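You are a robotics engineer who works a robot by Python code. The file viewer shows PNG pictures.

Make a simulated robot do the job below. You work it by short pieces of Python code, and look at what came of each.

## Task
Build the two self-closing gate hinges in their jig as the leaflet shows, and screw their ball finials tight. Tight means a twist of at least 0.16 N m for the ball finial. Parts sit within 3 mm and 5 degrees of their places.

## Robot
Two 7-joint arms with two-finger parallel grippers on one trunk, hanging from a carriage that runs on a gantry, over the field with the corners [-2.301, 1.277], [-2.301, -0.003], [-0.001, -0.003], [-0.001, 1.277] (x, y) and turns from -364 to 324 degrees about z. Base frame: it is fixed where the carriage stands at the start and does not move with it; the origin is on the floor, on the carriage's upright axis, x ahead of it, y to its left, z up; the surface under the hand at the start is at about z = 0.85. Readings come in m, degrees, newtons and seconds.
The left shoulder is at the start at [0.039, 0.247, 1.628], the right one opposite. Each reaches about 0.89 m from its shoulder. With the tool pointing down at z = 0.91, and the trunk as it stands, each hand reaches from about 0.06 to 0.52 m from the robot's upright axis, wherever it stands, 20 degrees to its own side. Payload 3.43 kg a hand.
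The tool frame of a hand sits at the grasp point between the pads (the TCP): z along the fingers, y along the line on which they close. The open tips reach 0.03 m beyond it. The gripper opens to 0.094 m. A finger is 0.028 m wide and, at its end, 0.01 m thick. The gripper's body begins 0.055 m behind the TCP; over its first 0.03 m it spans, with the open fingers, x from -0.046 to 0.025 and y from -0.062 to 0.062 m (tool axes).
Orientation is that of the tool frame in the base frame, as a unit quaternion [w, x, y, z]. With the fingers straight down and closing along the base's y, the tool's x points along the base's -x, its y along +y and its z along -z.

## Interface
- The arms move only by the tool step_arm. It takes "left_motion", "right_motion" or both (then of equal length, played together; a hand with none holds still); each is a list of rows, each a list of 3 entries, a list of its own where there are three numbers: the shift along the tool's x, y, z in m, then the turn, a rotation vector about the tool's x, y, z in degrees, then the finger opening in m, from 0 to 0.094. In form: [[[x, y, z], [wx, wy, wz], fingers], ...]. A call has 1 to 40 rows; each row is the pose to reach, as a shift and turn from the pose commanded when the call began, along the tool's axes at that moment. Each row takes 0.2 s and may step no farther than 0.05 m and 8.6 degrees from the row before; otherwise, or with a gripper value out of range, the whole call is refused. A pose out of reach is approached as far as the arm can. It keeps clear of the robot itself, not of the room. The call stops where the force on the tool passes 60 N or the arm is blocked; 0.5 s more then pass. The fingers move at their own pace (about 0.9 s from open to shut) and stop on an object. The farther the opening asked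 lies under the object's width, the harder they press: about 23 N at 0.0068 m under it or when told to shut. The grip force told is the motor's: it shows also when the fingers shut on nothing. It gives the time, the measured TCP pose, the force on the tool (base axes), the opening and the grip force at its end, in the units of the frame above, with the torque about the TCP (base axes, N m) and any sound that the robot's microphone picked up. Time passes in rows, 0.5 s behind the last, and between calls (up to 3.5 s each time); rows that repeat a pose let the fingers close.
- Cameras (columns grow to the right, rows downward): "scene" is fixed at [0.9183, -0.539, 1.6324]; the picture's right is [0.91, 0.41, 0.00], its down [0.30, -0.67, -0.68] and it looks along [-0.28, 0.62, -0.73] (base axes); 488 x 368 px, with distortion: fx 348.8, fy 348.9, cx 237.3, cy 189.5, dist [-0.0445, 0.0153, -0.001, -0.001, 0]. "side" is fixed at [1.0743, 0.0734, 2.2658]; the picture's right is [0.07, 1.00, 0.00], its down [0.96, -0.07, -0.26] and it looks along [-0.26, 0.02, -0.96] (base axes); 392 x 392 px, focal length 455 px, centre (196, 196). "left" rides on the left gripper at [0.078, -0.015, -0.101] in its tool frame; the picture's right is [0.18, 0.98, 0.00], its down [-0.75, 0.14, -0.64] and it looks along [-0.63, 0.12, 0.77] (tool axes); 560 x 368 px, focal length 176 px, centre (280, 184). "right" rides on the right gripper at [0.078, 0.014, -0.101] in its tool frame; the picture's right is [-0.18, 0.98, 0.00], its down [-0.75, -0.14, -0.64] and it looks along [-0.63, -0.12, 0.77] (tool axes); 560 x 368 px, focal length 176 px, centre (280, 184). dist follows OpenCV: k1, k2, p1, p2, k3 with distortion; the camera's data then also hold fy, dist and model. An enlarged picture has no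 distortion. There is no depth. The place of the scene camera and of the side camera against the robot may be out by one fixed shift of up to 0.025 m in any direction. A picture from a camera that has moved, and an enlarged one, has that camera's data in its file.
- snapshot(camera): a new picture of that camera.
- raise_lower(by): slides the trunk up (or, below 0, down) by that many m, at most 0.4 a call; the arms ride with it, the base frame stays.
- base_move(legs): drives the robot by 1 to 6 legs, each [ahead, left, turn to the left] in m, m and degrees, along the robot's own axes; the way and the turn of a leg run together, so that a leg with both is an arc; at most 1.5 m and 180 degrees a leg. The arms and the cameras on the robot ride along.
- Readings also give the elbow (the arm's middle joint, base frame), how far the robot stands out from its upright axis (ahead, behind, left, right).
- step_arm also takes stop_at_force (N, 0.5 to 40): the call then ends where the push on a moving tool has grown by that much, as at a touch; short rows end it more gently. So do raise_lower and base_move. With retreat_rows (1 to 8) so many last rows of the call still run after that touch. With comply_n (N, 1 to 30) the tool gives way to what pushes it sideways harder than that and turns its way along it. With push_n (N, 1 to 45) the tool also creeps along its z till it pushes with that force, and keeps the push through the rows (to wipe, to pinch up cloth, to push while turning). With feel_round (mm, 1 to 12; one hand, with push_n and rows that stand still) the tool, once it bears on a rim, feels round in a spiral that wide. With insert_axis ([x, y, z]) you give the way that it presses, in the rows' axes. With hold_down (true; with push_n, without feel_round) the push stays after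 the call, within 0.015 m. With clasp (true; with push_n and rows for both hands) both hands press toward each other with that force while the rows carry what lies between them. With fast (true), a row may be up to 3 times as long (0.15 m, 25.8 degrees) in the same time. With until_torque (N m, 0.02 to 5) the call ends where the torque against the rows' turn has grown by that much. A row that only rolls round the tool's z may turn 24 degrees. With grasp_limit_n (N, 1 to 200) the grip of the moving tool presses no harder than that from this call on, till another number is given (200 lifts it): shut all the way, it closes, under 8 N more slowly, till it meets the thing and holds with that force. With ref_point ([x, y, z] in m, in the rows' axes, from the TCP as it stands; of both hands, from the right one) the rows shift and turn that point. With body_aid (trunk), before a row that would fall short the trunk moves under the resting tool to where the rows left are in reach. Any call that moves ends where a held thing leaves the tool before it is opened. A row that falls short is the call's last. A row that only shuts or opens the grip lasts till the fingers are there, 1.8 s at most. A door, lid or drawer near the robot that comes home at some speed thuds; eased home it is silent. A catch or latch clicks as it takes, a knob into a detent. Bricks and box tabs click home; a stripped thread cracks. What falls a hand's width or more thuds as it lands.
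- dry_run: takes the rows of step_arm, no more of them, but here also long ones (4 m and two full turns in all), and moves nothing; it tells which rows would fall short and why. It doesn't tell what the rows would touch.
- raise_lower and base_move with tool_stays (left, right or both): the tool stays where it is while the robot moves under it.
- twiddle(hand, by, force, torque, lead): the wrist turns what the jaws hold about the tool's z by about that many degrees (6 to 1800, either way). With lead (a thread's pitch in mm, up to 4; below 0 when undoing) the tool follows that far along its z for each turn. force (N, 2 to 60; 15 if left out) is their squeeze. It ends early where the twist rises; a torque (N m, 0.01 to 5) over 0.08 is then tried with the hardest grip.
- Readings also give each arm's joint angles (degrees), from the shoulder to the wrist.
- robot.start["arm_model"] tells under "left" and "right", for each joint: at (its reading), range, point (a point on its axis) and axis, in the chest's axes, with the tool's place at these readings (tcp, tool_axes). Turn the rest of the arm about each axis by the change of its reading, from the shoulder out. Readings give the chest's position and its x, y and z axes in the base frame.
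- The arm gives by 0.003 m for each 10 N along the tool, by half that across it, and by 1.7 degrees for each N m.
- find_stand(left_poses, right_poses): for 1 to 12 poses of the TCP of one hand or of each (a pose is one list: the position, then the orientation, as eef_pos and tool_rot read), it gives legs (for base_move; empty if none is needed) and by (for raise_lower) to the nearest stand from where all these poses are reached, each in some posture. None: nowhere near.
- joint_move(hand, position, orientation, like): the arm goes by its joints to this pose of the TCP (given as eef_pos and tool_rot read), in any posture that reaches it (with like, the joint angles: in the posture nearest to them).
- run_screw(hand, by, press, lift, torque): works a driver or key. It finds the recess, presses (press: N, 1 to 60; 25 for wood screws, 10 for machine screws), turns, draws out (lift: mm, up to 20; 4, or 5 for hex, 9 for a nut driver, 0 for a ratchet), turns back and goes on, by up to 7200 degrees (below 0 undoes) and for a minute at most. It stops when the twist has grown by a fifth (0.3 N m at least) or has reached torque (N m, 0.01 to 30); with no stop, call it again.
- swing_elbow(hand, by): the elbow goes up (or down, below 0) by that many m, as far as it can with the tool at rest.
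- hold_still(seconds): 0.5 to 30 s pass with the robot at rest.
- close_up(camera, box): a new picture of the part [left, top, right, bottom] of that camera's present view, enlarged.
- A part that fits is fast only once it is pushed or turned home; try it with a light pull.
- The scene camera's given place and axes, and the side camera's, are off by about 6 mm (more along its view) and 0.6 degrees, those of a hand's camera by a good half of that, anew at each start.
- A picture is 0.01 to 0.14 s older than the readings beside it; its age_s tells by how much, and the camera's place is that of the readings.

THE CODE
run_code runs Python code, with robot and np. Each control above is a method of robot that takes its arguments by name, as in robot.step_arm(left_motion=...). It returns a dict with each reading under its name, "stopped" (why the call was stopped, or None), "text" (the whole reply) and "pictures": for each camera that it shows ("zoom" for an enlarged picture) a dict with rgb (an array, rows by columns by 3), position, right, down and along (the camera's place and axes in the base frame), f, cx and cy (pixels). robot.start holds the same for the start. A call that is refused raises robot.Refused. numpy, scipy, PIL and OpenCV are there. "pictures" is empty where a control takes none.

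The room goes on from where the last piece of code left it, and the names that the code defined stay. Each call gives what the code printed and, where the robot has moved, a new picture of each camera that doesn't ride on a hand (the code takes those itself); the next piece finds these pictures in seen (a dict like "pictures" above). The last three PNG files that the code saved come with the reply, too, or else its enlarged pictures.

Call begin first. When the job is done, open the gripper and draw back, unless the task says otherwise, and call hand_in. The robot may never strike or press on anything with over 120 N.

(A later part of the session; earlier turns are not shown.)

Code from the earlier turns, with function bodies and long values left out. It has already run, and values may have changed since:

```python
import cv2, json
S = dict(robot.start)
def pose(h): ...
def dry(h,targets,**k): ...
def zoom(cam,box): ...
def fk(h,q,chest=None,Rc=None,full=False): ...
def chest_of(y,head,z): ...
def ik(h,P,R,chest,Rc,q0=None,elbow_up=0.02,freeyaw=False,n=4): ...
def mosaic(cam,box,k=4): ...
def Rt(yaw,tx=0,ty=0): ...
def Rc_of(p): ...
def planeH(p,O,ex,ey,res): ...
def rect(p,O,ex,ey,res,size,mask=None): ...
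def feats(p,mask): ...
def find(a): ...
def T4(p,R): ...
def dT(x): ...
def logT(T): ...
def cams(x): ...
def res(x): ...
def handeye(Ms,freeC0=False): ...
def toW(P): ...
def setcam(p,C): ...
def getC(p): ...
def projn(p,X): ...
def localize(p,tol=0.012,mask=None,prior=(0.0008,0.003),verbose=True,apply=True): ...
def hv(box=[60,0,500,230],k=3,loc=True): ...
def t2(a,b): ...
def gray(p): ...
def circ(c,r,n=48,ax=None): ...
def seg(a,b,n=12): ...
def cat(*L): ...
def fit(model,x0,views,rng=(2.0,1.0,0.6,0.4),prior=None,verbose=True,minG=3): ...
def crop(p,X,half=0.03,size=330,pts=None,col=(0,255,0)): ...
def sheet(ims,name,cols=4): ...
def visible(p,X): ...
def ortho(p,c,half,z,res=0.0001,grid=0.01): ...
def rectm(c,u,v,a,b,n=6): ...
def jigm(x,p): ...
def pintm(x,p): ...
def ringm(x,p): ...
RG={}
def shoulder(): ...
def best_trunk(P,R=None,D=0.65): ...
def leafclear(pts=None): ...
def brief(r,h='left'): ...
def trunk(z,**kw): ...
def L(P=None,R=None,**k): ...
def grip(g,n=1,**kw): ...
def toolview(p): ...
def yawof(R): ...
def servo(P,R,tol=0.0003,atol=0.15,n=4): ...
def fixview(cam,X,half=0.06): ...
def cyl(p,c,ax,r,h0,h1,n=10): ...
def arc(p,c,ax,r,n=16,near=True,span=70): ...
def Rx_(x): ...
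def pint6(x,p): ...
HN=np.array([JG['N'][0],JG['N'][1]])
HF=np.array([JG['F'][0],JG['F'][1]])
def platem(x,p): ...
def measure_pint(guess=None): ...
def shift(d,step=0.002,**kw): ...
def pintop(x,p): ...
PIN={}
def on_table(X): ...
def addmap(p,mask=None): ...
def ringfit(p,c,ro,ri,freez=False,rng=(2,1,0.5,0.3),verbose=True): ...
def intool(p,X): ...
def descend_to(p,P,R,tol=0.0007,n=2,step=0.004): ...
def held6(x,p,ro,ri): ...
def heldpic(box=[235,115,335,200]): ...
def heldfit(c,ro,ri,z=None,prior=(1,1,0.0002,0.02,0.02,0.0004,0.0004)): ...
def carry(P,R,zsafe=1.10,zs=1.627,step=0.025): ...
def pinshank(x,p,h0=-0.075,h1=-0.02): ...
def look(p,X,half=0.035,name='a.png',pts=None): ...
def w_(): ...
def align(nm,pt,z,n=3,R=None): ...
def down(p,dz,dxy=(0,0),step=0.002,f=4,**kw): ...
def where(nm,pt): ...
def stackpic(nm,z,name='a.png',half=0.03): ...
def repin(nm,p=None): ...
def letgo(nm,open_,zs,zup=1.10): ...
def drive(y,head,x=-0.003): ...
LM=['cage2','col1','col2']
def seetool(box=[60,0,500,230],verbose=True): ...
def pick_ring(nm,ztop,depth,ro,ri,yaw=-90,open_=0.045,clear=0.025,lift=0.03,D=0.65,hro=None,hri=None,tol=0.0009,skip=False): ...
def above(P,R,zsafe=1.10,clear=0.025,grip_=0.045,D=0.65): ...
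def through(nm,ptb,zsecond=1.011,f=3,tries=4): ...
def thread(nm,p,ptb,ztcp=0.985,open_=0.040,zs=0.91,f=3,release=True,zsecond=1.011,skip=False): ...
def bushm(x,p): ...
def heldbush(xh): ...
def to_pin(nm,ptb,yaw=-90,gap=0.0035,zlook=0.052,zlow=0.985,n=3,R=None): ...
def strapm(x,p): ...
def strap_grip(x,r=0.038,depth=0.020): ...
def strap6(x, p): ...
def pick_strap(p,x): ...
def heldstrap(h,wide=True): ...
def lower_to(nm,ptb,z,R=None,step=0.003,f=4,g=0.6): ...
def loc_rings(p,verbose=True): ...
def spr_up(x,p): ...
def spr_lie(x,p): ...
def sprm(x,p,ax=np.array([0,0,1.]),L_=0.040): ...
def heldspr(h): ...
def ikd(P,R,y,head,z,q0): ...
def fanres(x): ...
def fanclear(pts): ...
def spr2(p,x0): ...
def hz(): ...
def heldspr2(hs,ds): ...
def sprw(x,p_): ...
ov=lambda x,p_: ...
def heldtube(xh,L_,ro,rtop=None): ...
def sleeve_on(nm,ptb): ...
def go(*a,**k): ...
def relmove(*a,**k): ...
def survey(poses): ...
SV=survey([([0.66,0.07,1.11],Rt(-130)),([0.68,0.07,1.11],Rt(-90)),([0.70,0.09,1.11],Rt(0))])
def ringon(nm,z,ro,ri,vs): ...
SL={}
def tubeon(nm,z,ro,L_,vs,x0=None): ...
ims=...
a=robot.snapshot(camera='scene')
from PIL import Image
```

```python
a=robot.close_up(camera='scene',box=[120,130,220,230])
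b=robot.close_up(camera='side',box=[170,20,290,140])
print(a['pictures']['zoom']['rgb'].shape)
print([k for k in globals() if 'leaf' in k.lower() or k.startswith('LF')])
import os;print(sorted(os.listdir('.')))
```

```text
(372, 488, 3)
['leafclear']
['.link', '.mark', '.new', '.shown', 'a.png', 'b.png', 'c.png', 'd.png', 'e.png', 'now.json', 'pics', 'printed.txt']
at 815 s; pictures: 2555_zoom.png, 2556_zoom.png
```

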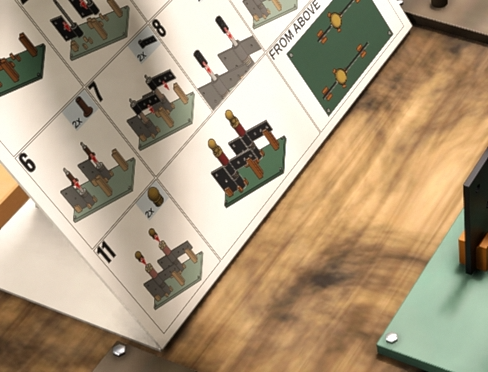

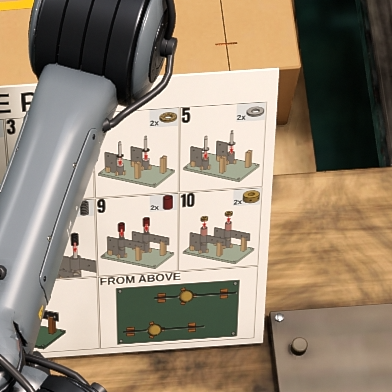

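```python
a=robot.close_up(camera='side',box=[215,72,260,117])['pictures']['zoom']['rgb']
b=robot.close_up(camera='scene',box=[132,172,176,216])['pictures']['zoom']['rgb']
c=robot.close_up(camera='scene',box=[150,150,194,194])['pictures']['zoom']['rgb']
rs=lambda im:cv2.resize(im,(int(im.shape[1]*700/im.shape[0]),700),interpolation=cv2.INTER_CUBIC)
Image.fromarray(np.hstack([rs(a),rs(b)])).save('a.png');Image.fromarray(rs(c)).save('b.png')
```

```text
at 815 s; pictures: a.png, b.png
```

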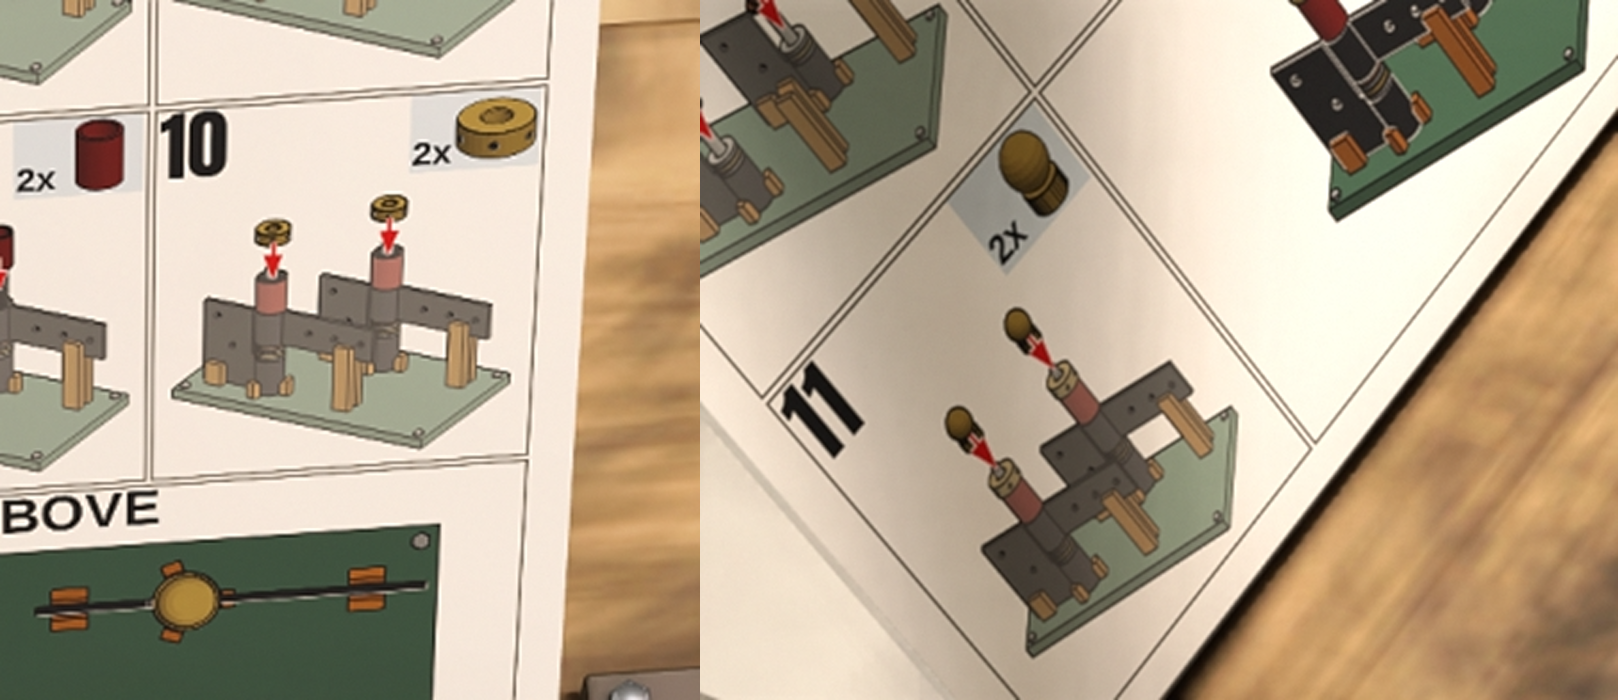

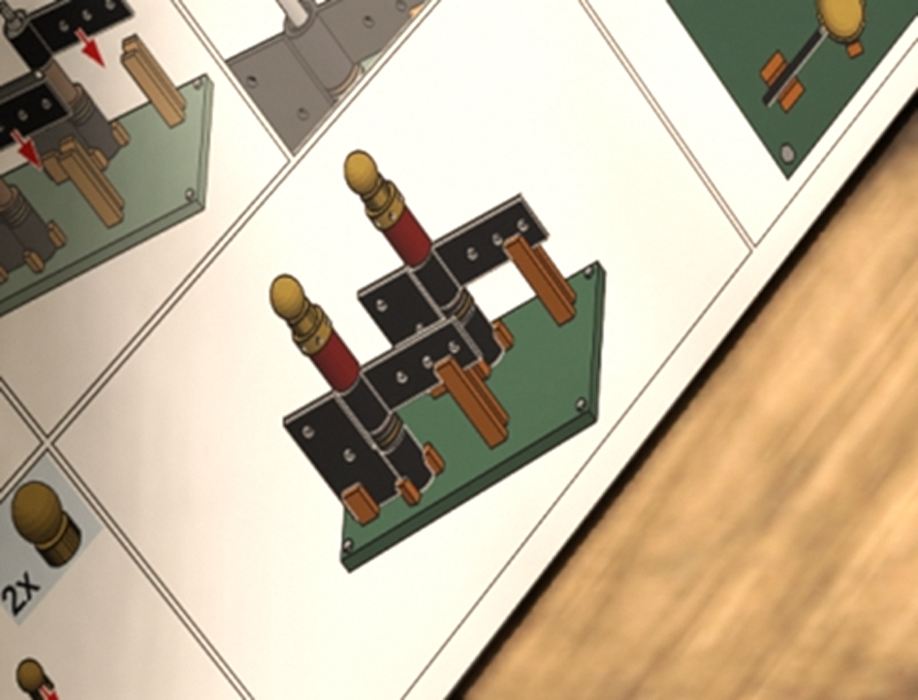

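```python
L([0.66,0.12,1.14],Rt(-60),step=0.025,astep=6,quiet=True)
drive(0.30,-72)
print(pose('left'),S['left_joint_angles'] if 'left_joint_angles' in S else list(S))
for P,R in [([0.66,0.42,1.10],Rt(-90)),([0.76,0.36,1.10],Rt(-90))]:
    print(dry('left',[(P,R)]))
print(leafclear())
```

```text
p [ 655.4  265.3 1142.1] tilt [0.11 0.2 ] yaw -60.2 F [-1.0, -0.9, -1.0] T [0.02, 0.01, 0.02] gap 0.0941 0.1 ch 1.628 clr 0.203 J [-4, 10, 50, 94, 45, -103, -81] 
[-0.0054, 0.3001, -73.8] right [-0.1208, -0.198, 1.1422] [-0.2198, 0.1461, 1.2915]
(array([0.6554, 0.2653, 1.1421]), array([[-0.4976,  0.8674,  0.002 ],
       [ 0.8674,  0.4976,  0.0035],
       [ 0.002 ,  0.0035, -1.    ]])) ['stopped', 'text', 'time', 'left_eef_pos', 'left_tool_rot', 'left_contact_force', 'left_torque', 'left_finger_gap', 'left_finger_force', 'left_joint angles', 'left_elbow', 'right_eef_pos', 'right_tool_rot', 'right_contact_force', 'right_torque', 'right_finger_gap', 'right_finger_force', 'right_joint angles', 'right_elbow', 'trunk travel left (down, up)', 'robot x, y, heading', 'stands out', 'chest position', 'chest axes', 'pictures', 'arm_model', "left joints allow a turn about the tool's z of", 'left_mean force', 'right_mean force', 'stopped in row 11 (left hand)', 'stopped in row 12 (left hand)', 'stopped in row 7 (left hand)', 'stopped in row 26 (left hand)', 'stopped in row 23 (left hand)', 'stopped in row 28 (left hand)', 'left hand out of reach, approached as far as the arm can', 'stopped in row 24 (left hand)']
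every row is in reach
every row is in reach
0.20277677514273798
at 819 s; pictures: scene, side
```

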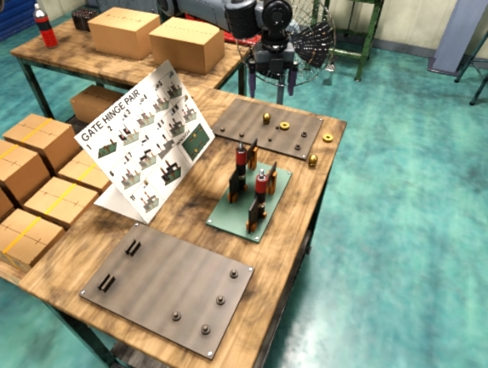

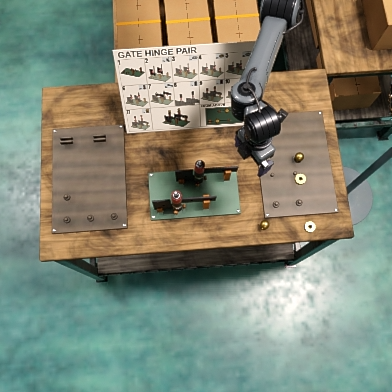

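```python
LM[:]=['col1','col2']
c=RG['col1'];print(c,RG['col2'])
R=Rt(-140)
print(dry('left',[([c[0],c[1],1.10],R)]), best_trunk([c[0],c[1],0.893],R))
R=Rt(40)
print(dry('left',[([c[0],c[1],1.10],R)]))
R=Rt(-90)
above([0.64,0.46,0.93],R,clear=0.04,grip_=0.094)
p=seetool();BV=[p]
sheet([crop(p,[0.62,0.455,0.87],0.07,800),crop(p,[0.5811,0.4591,0.885],0.035,800)],'a.png')
Image.fromarray(p['rgb']).save('b.png')
```

```text
[0.6524 0.4564 0.8741 0.0168 0.0069] [0.8103 0.4671 0.8624 0.0167 0.0068]
every row is in reach (np.float64(1.5719931899808945), np.float64(0.4282355194893444))
every row is in reach
trunk 1.618 h 0.417
p [ 639.9  458.4 1088.7] tilt [-0.08 -0.08] yaw -90.2 F [0.0, 0.7, 0.1] T [0.04, 0.02, -0.02] gap 0.0941 0.0 ch 1.619 clr 0.185 J [-1, 5, 86, 89, 23, -94, -126] 
p [639.8 461.1 970.6] tilt [-0.08 -0.08] yaw -89.9 F [0.4, -0.4, 0.9] T [0.02, 0.05, 0.01] gap 0.0941 0.0 ch 1.617 clr 0.189 J [5, 9, 94, 65, 19, -73, -128] 
   > left joints allow a turn about the tool's z of: [230.0, -360.0]
loc: n 33 / 36 med 0.179 d mm [ 0.38 -0.02 -0.81] deg [ 0.13 -0.07  0.13]
  tool(pic) [640.48 461.34 969.63] tilt [-0.01  0.05] yaw -89.79
at 823 s; pictures: scene, side, a.png, b.png
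```

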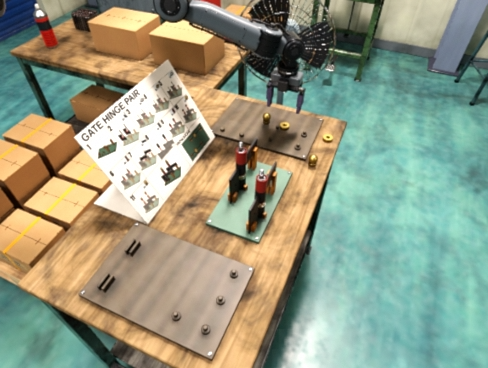

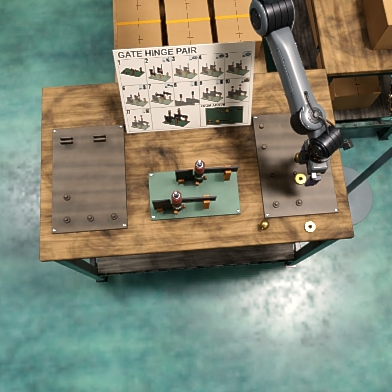

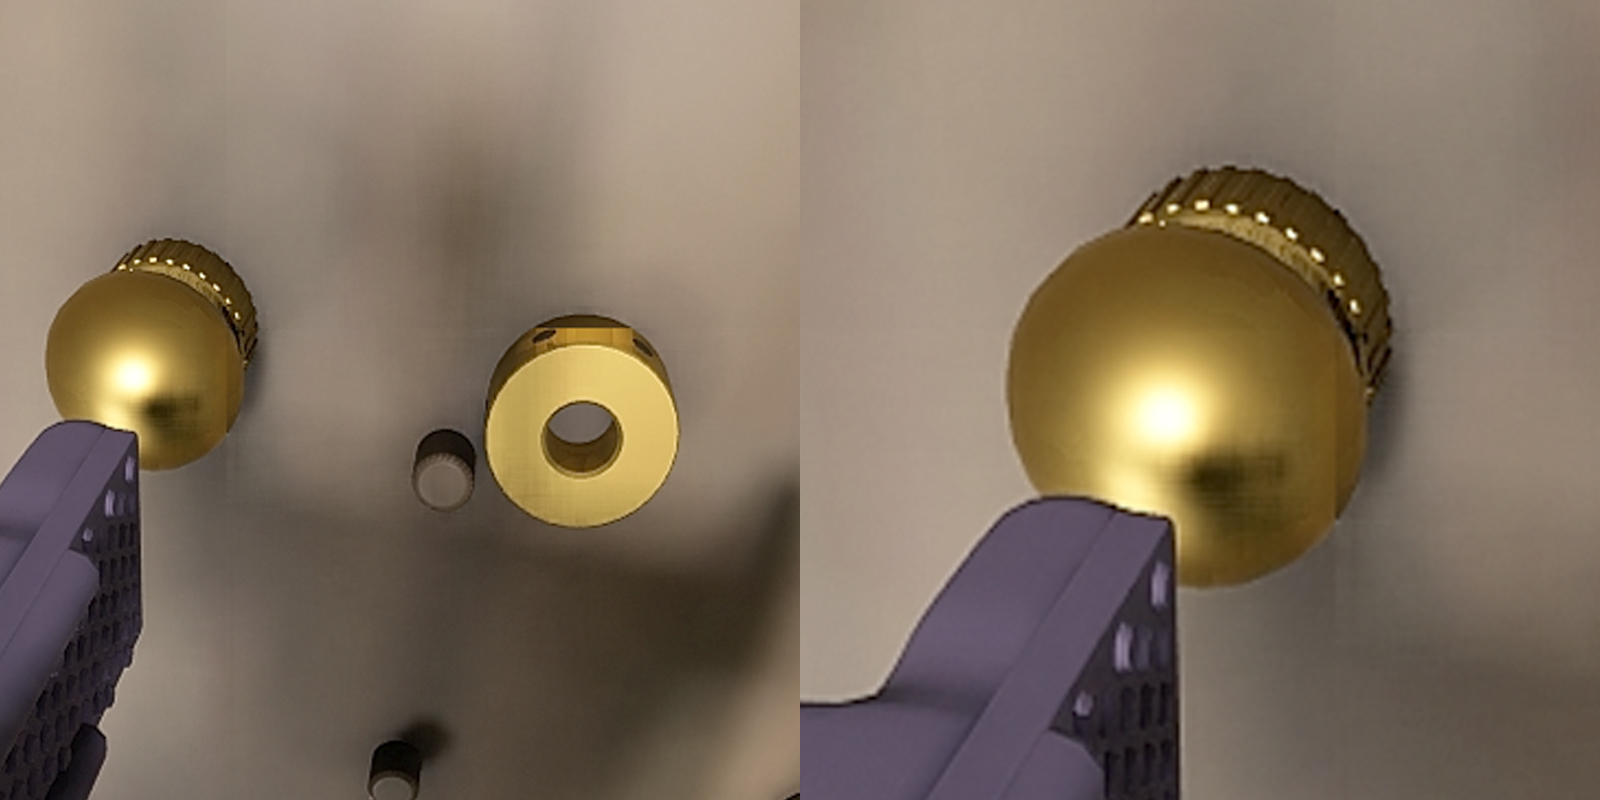

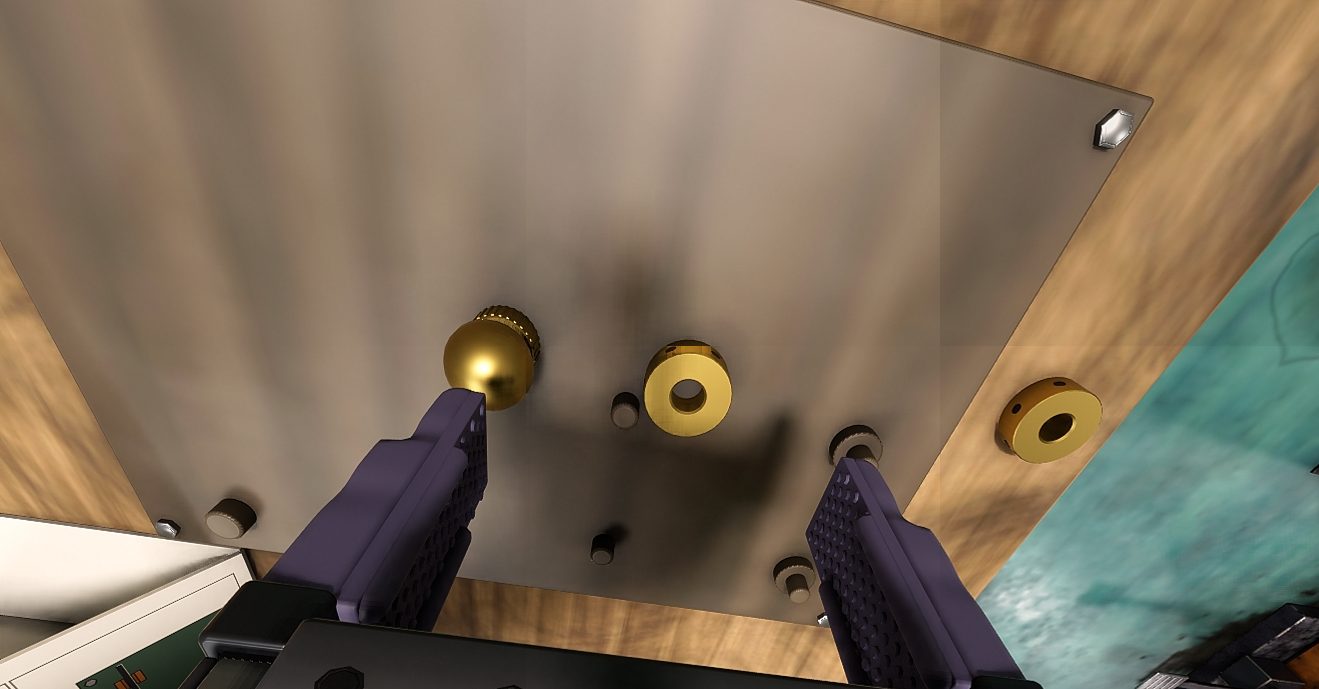

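```python
c=RG['col1']
L([0.66,0.45,1.0],Rt(-25),step=0.02,astep=6,quiet=True,hold=1);BV.append(seetool())
L([0.655,0.456,0.99],Rt(35),step=0.02,astep=6,hold=1);p=seetool();BV.append(p)
Image.fromarray(p['rgb']).save('b.png')
print(best_trunk([c[0],c[1],0.893],Rt(35)),dry('left',[([c[0],c[1],0.893],Rt(35))]))
```

```text
loc: n 80 / 94 med 0.171 d mm [ 0.99 -0.4  -0.56] deg [ 0.11 -0.07  0.01]
  tool(pic) [660.11 449.2  999.19] tilt [ 0.24 -0.17] yaw -24.47
p [656.  456.6 990.3] tilt [0.18 0.18] yaw 34.9 F [-0.3, -0.8, 0.2] T [0.04, 0.0, 0.0] gap 0.0941 0.0 ch 1.618 clr 0.273 J [23, 24, 114, 57, 59, -53, -60] 
   > left joints allow a turn about the tool's z of: [350.0, -260.0]
loc: n 55 / 60 med 0.149 d mm [ 0.77 -0.2  -1.23] deg [ 0.08  0.05 -0.09]
  tool(pic) [656.77 456.45 989.1 ] tilt [0.13 0.26] yaw 34.82
(np.float64(1.5706791122587633), np.float64(0.4297314085175816)) every row is in reach
at 828 s; pictures: scene, side, b.png
```

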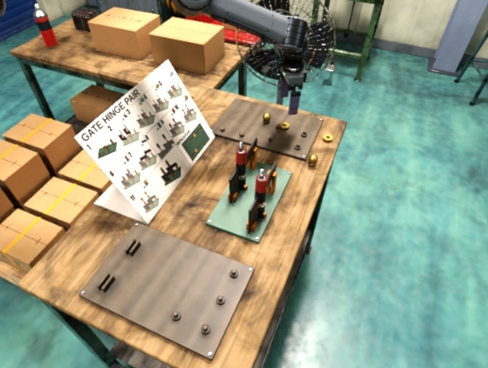

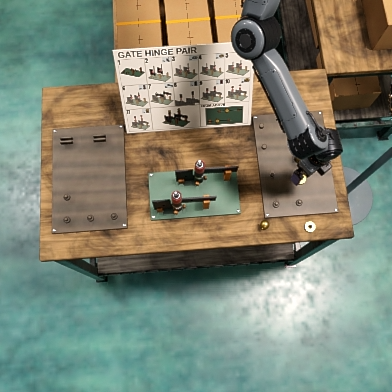

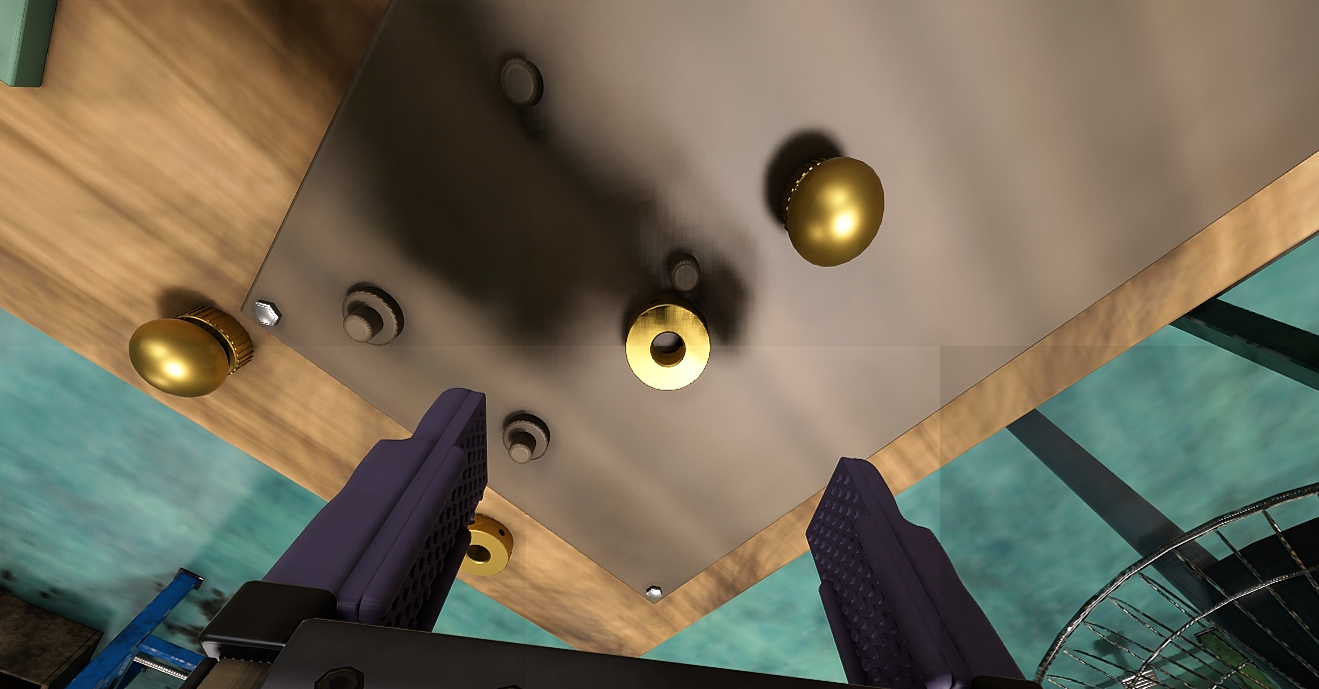

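```python
def sph(p,c,r,n=60):
    c=np.array(c);d=p['position']-c;D=np.linalg.norm(d);d/=D
    a=np.cross(d,[0.3,0.5,0.1]);a/=np.linalg.norm(a);b=np.cross(d,a)
    return circ(c+d*r*r/D,r*np.sqrt(1-r*r/D/D),n,np.c_[a,b,d])
sm_=lambda x,p:sph(p,x[:3],x[3])
ims=[]
BL={}
for nm,x0 in [('ball2',[0.5811,0.4591,0.897,0.0155]),('ball1',[0.7943,0.3224,0.885,0.0155])]:
    vs=[p for p in BV if visible(p,x0[:3])]
    vs2=vs+[fixview('scene',x0[:3]),fixview('side',x0[:3])]
    x=fit(sm_,x0,vs2,rng=(5,3,2,1,0.6,0.4));BL[nm]=x
    ims+=[crop(p,x[:3]-[0,0,0.01],0.035,400,sm_(x,p)[0]) for p in vs2]
sheet(ims,'a.png',5)
```

```text
fit [581.13 459.42 887.42  14.77] med 0.134 n 258
fit [795.   321.87 874.84  14.84] med 0.105 n 234
at 828 s; pictures: a.png
```

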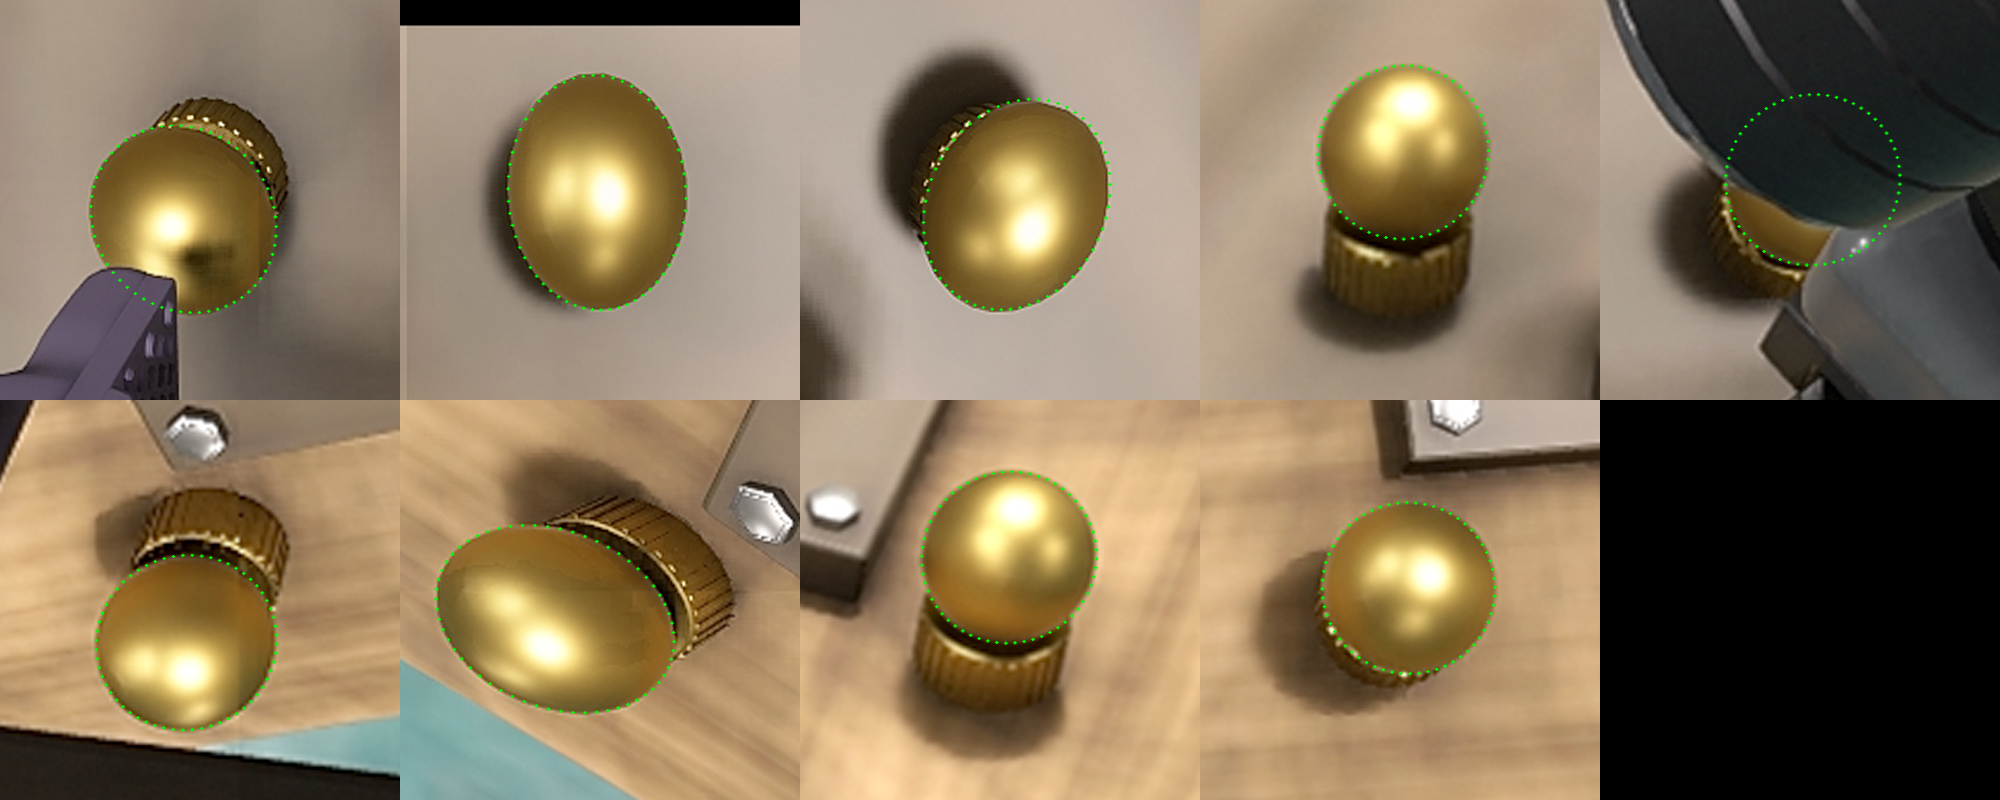

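```python
c=RG['col1'];R=Rt(35);zt=c[2]+0.03-0.010
trunk(1.57)
L([c[0]-0.0007,c[1],zt+0.025],R,grip=0.046,step=0.012,hold=1)
xh=pick_ring('col1',c[2],0.010,c[3],c[4],yaw=35,open_=0.046,skip=True)
```

```text
p [653.8 455.6 943.6] tilt [0.01 0.36] yaw 34.8 F [0.1, 0.2, 0.1] T [-0.01, -0.03, 0.0] gap 0.0941 0.0 ch 1.572 clr 0.239 J [24, 24, 115, 57, 59, -52, -61] 
p [654.2 456.6 917.1] tilt [ 0.18 -0.18] yaw 34.7 F [-0.4, 1.1, 0.1] T [-0.05, -0.02, -0.01] gap 0.0458 0.2 ch 1.572 clr 0.239 J [22, 25, 118, 52, 53, -50, -57] 
   > left joints allow a turn about the tool's z of: [360.0, -250.0]
loc: n 32 / 35 med 0.17 d mm [ 0.63 -0.23 -0.72] deg [0.05 0.06 0.19]
  tool(pic) [654.53 456.65 916.36] tilt [ 0.11 -0.13] yaw 34.89
fit [652.79 456.86 874.14  16.75   6.94] med 0.105 n 71
p [651.3 455.1 894.4] tilt [-0.25  0.4 ] yaw 34.8 F [-0.5, 0.5, -0.8] T [0.04, 0.04, 0.03] gap 0.0458 0.2 ch 1.572 clr 0.240 J [21, 26, 120, 46, 48, -46, -52] 
   > left joints allow a turn about the tool's z of: [360.0, -250.0]
  err [-0.09  1.82  0.17] tilt [-0.18  0.41] True
  err [ 0.21 -1.38 -0.16] tilt [-0.09  0.34] True
  err [ 0.32  0.36 -1.46] tilt [-0.16  0.33] True
p [651.4 457.2 896.5] tilt [-0.07  0.22] yaw 34.8 F [0.2, -0.4, 0.5] T [0.03, 0.01, 0.01] gap 0.0321 22.3 ch 1.572 clr 0.240 J [21, 26, 120, 46, 49, -46, -53] 
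   > left_mean force: [0.26, -0.07, 0.26]
   > left joints allow a turn about the tool's z of: [360.0, -250.0]
fit [652.15 457.62 874.14  16.75   6.94] med 0.086 n 73
in tool [-0.3108  0.4911 21.3916]
p [651.6 457.  926.5] tilt [-0.07  0.22] yaw 34.8 F [-0.4, -0.4, -1.4] T [0.01, 0.02, 0.0] gap 0.0321 22.9 ch 1.572 clr 0.235 J [23, 24, 116, 54, 55, -51, -58] 
   > left joints allow a turn about the tool's z of: [360.0, -260.0]
held [-0.34  0.46 21.39] tilt [0.5 0.8] r [16.88  7.24]
at 837 s; pictures: scene, side, b.png
```

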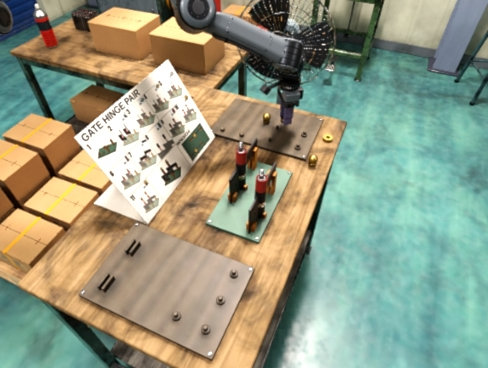

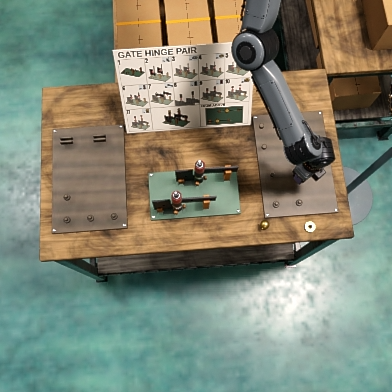

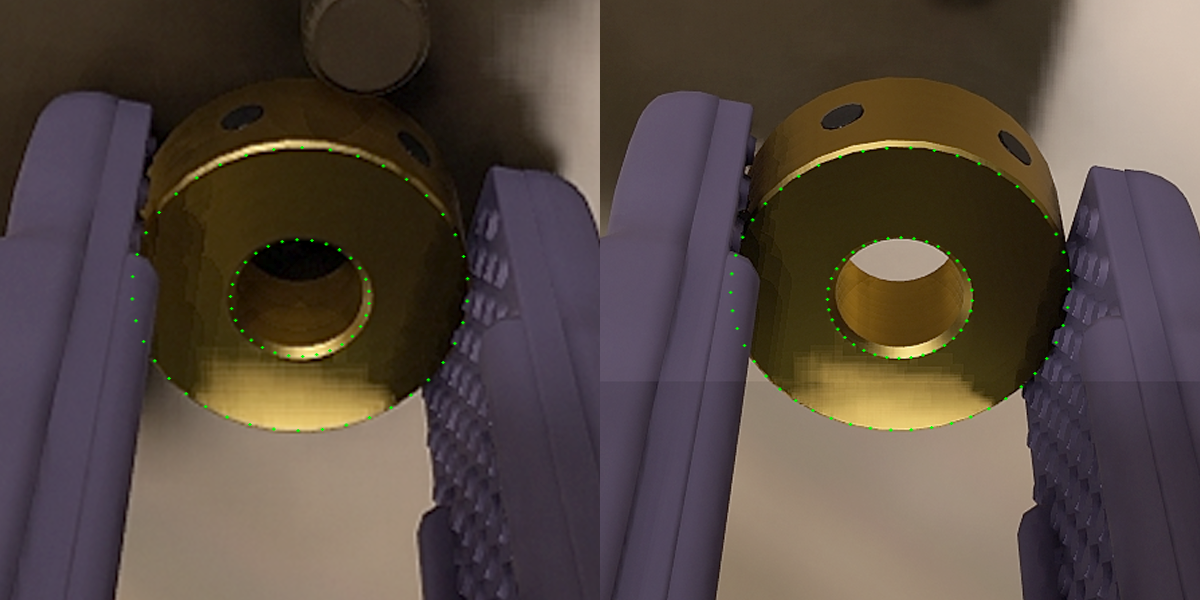

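```python
ptb=xh[:3]+[0,0,0.0133]
LM[:]=[]
trunk(1.63)
L([0.68,0.36,1.12],Rt(-30),step=0.025,astep=6,quiet=True)
drive(0.20,-72)
p=to_pin('F',ptb,yaw=-90)
look(p,p['w'])
```

```text
p [653.2 457.1 981.2] tilt [-0.07  0.22] yaw 34.8 F [-0.7, -0.3, -1.1] T [0.02, 0.01, 0.01] gap 0.0321 23.1 ch 1.624 clr 0.280 J [23, 24, 117, 54, 56, -50, -59] 
p [ 680.2  260.7 1121.4] tilt [0.03 0.11] yaw -29.7 F [0.5, 0.9, -0.4] T [-0.02, 0.02, 0.02] gap 0.0321 23.0 ch 1.625 clr 0.218 J [-2, 17, 59, 80, 72, -101, -87] 
[-0.0013, 0.1989, -74.0] right [-0.1174, -0.2977, 1.141] [-0.2174, 0.0467, 1.2871]
p [ 715.4   52.1 1119.7] tilt [-0.08 -0.08] yaw -90.0 F [-0.2, -0.2, -1.2] T [-0.01, 0.0, -0.01] gap 0.0321 23.1 ch 1.587 clr 0.215 J [12, 20, 39, 76, 45, -101, -103] 
p [ 712.7   51.5 1121.4] tilt [0. 0.] yaw -90.0 F [0.3, -0.3, -0.8] T [0.02, -0.02, -0.02] gap 0.0321 22.9 ch 1.587 clr 0.214 J [11, 20, 38, 76, 46, -102, -103] 
   > left joints allow a turn about the tool's z of: [160.0, -70.0]
  pin F moved [0.1  0.05 0.  ] True
  align err [ 1.6   0.37 -0.47] [ 0.01 -0.1  -0.02] True
  align err [-0.75  0.6  -0.08] [ 0.   -0.09 -0.  ] True
  align err [-0.6   0.49 -0.1 ] [-0.   -0.08 -0.03] True
  align err [ 0.05 -0.51  0.27] [-0.   -0.08 -0.02] True
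at 849 s; pictures: scene, side, c.png, a.png
```

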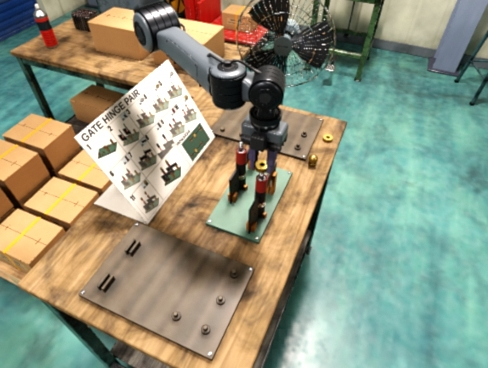

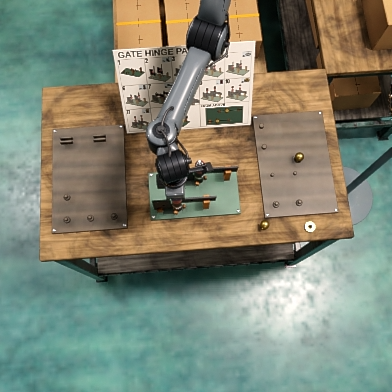

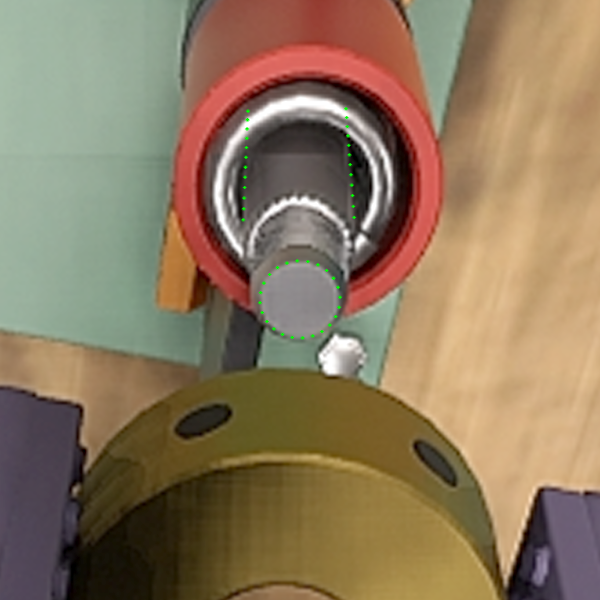

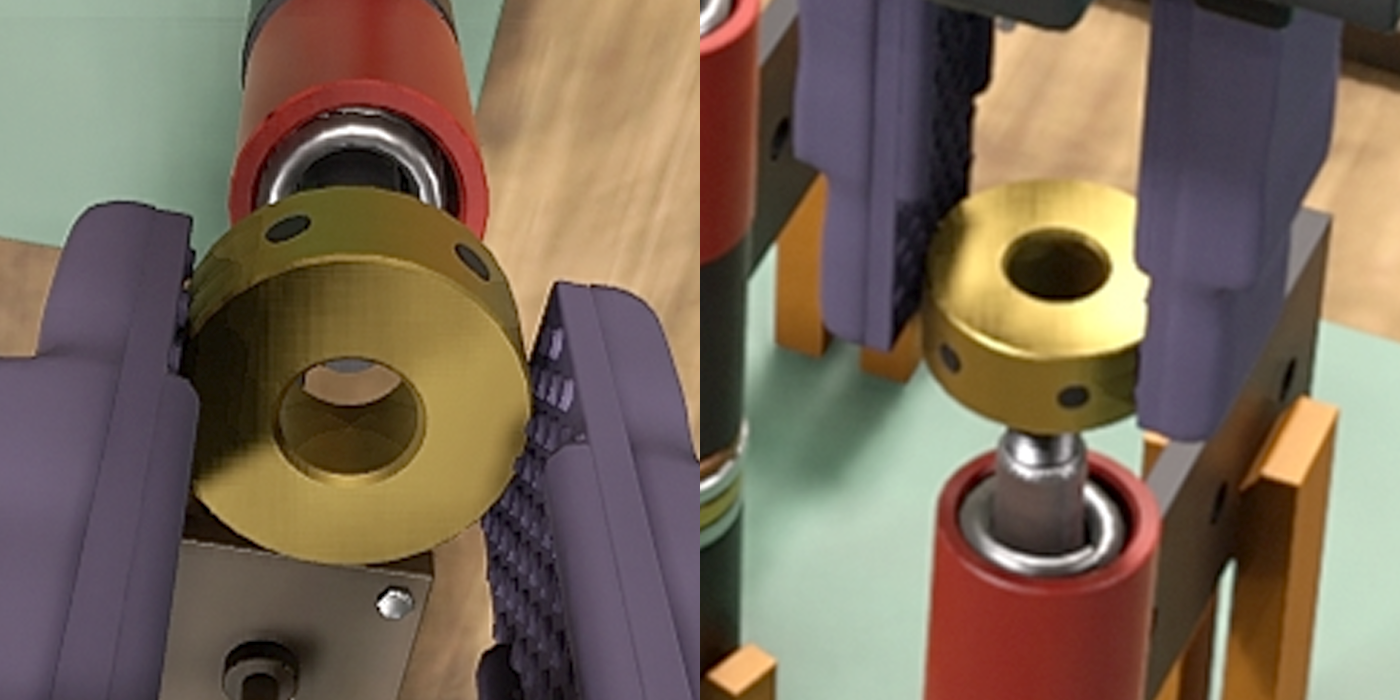

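```python
ok=thread('F',p,ptb,ztcp=1.0072+ptb[2],open_=0.046,zs=1.015,release=False)
print(ok)
p=where('F',ptb);look(p,p['w'])
```

```text
p [ 714.    51.7 1060. ] tilt [-0.08 -0.08] yaw -90.0 F [-0.8, 0.5, 0.0] T [-0.01, -0.03, -0.01] gap 0.0321 22.9 ch 1.587 clr 0.208 J [16, 16, 46, 66, 41, -89, -104] 
   > left joints allow a turn about the tool's z of: [210.0, -360.0]
  part at [-0.15 -0.18] z 1025.0 tcp z 1059.7 True
p [ 713.8   51.2 1046.6] tilt [-0.08 -0.08] yaw -90.0 F [-0.1, -0.5, -1.2] T [-0.03, -0.04, 0.0] gap 0.0321 22.7 ch 1.587 clr 0.209 J [17, 16, 47, 64, 39, -86, -104] 
   > left joints allow a turn about the tool's z of: [210.0, -360.0]
  part at [ 0.54 -0.41] z 1011.3 tcp z 1046.0 True
p [ 714.7   51.6 1043.6] tilt [-0.08 -0.08] yaw -90.0 F [0.9, -0.1, 0.8] T [-0.04, 0.01, 0.02] gap 0.0321 22.6 ch 1.587 clr 0.210 J [18, 16, 48, 63, 39, -85, -104] 
   > left joints allow a turn about the tool's z of: [210.0, -360.0]
  part at [ 0.91 -0.61] z 1007.7 tcp z 1042.4 True
True
  part at [ 0.91 -0.59] z 1007.7 tcp z 1042.3 True
at 857 s; pictures: scene, side, a.png
```

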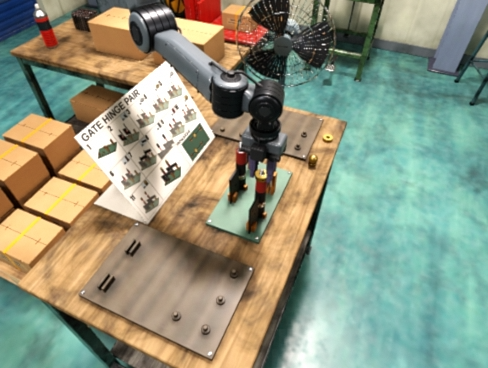

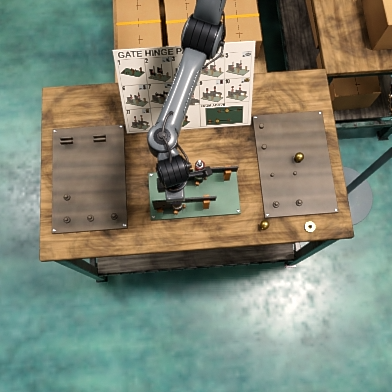

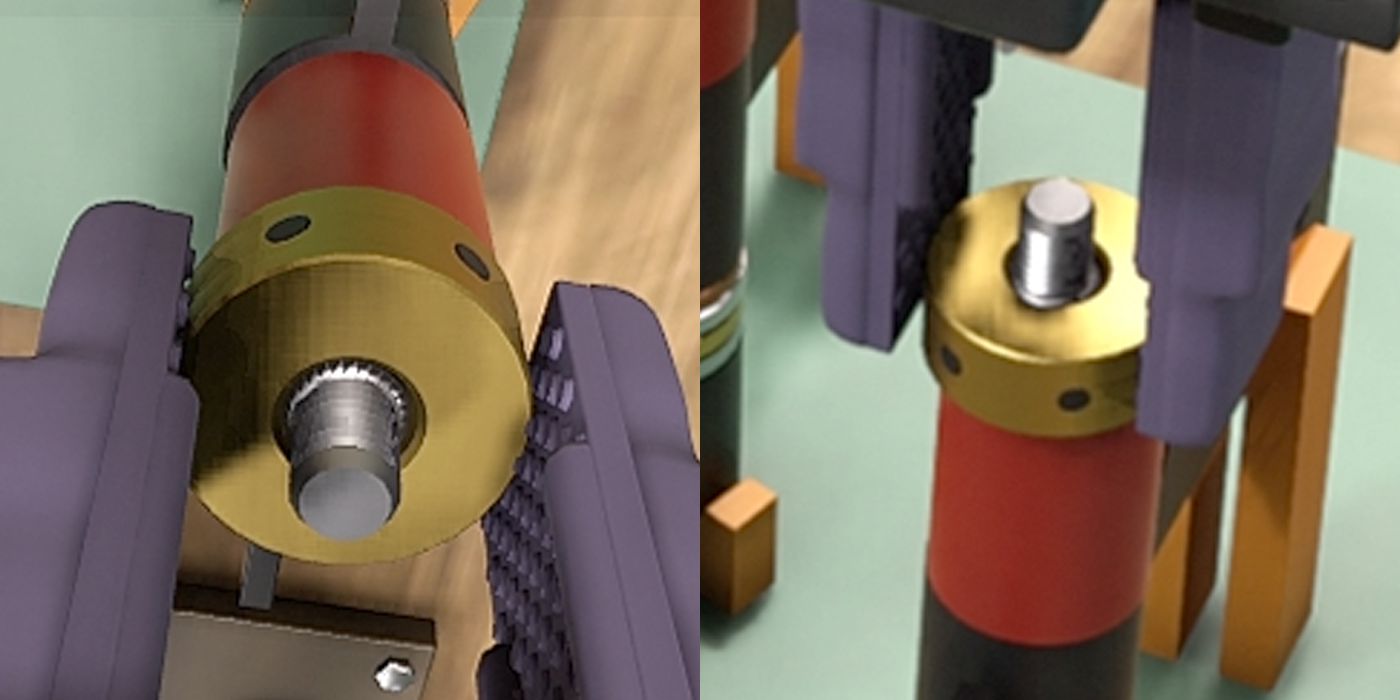

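```python
r=down(p,0.003,(-0.0004,0.0003),step=0.0006,f=2.5)
p=where('F',ptb)
letgo('F',0.046,1.015,zup=1.11)
```

```text
p [ 714.6   51.6 1043.5] tilt [-0.08 -0.08] yaw -90.0 F [0.2, -1.5, 0.5] T [-0.02, 0.04, 0.0] gap 0.032 23.1 ch 1.587 clr 0.209 J [18, 16, 48, 63, 39, -85, -104] | STOP stopped in row 4 (left hand): the force on the tool changed by as much as was asked; the commanded pose now lies on the row's line, as far along as the tool got
   > left joints allow a turn about the tool's z of: [210.0, -360.0]
   > stopped in row 4 (left hand): the force on the tool changed by as much as was asked; the commanded pose now lies on the row's line, as far along as the tool got
  part at [ 0.44 -0.13] z 1007.5 tcp z 1042.2 True
p [ 714.4   51.7 1042.8] tilt [-0.08 -0.08] yaw -90.0 F [0.9, -0.4, 0.4] T [0.02, -0.01, 0.01] gap 0.0464 0.1 ch 1.587 clr 0.209 J [18, 16, 48, 63, 39, -85, -104] 
   > left_mean force: [-0.15, -0.37, 0.2]
   > left joints allow a turn about the tool's z of: [210.0, -360.0]
p [ 714.1   52.5 1110.9] tilt [0. 0.] yaw -90.0 F [-0.5, -0.2, 0.1] T [0.03, 0.0, 0.01] gap 0.0464 0.0 ch 1.587 clr 0.210 J [12, 19, 40, 75, 42, -99, -101] 
   > left joints allow a turn about the tool's z of: [170.0, -310.0]
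at 863 s; pictures: scene, side, a.png
```

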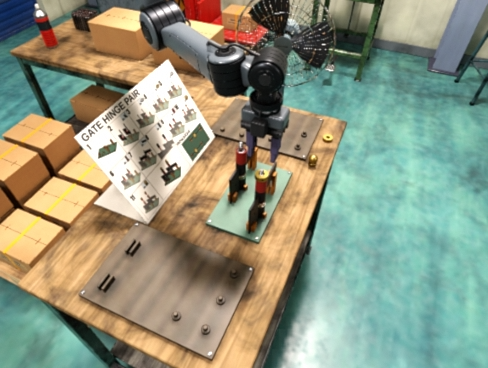

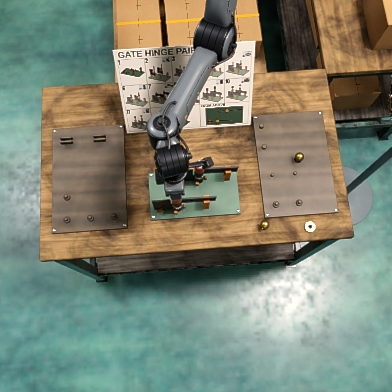

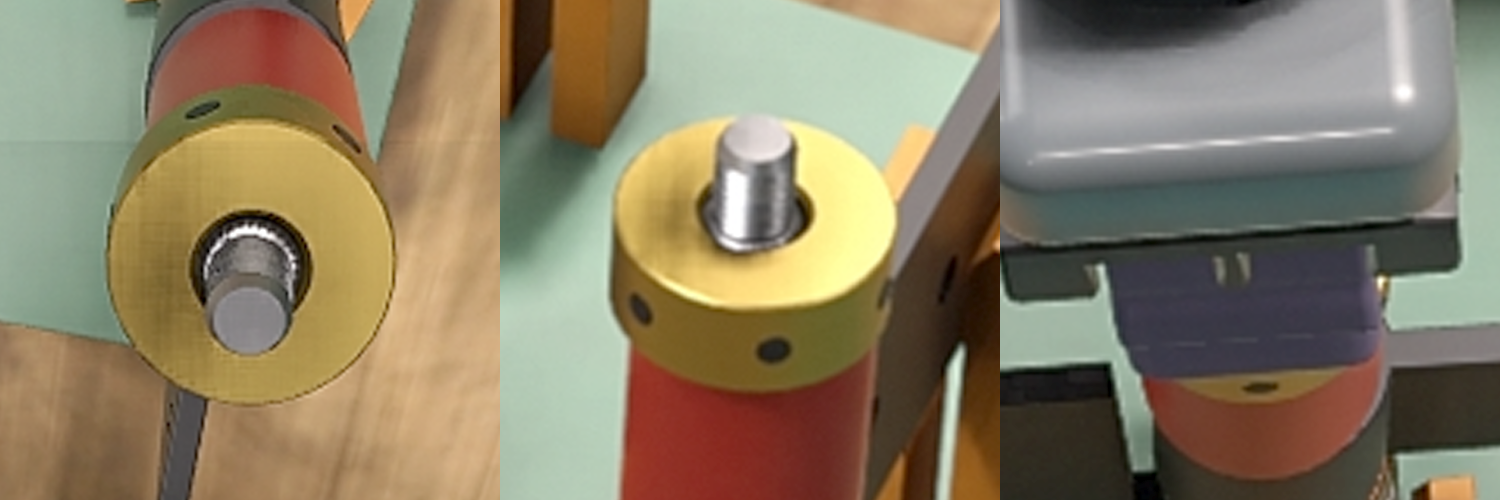

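```python
trunk(1.63)
L([0.70,0.15,1.14],Rt(-70),step=0.025,astep=6,quiet=True)
drive(0.38,-72)
c=RG['col2'];R=Rt(-70);zt=c[2]+0.02
print(best_trunk([c[0],c[1],zt],R,0.65),best_trunk([c[0],c[1],zt],R,0.70))
above([c[0],c[1],zt],R,grip_=0.046,D=0.69)
p=seetool();x=ringfit(p,c[:3],c[3],c[4]);look(p,c[:3],pts=ringm(x,p)[0]);print(leafclear())
```

```text
p [ 714.7   52.3 1148.7] tilt [-0.08 -0.08] yaw -90.0 F [0.1, 1.1, 0.5] T [-0.01, 0.03, -0.01] gap 0.0464 0.0 ch 1.627 clr 0.244 J [12, 19, 40, 75, 43, -99, -102] 
p [ 697.9  325.4 1142.4] tilt [0.04 0.25] yaw -70.5 F [-0.1, 0.1, 1.5] T [-0.04, 0.0, -0.02] gap 0.0464 0.0 ch 1.627 clr 0.241 J [2, 16, 49, 83, 49, -102, -95] 
[-0.0022, 0.3815, -74.3] right [-0.1199, -0.1219, 1.1412] [-0.2158, 0.2241, 1.2901]
(np.float64(1.385736512454486), np.float64(0.5694836091290028)) (np.float64(1.4794346223412556), np.float64(0.5694836091290028))
trunk 1.462 h 0.569
p [807.8 467.3 932.6] tilt [-0.32 -0.06] yaw -69.8 F [-0.3, 0.2, 0.0] T [-0.01, -0.03, 0.02] gap 0.0464 0.0 ch 1.464 clr 0.230 J [13, 35, 77, 45, 30, -80, -105] 
p [809.2 465.9 908.5] tilt [ 0.38 -0.26] yaw -69.9 F [-0.2, -0.1, 0.4] T [0.04, 0.01, 0.02] gap 0.0464 0.0 ch 1.464 clr 0.238 J [14, 36, 79, 38, 26, -74, -103] 
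   > left joints allow a turn about the tool's z of: [150.0, -310.0]
loc: few 9
  tool(pic) [809.2 465.9 908.5] tilt [ 0.38 -0.26] yaw -69.89
fit [809.44 466.8  862.39  16.69   6.84] med 0.147 n 67
0.23814620868930486
at 872 s; pictures: scene, side, a.png
```

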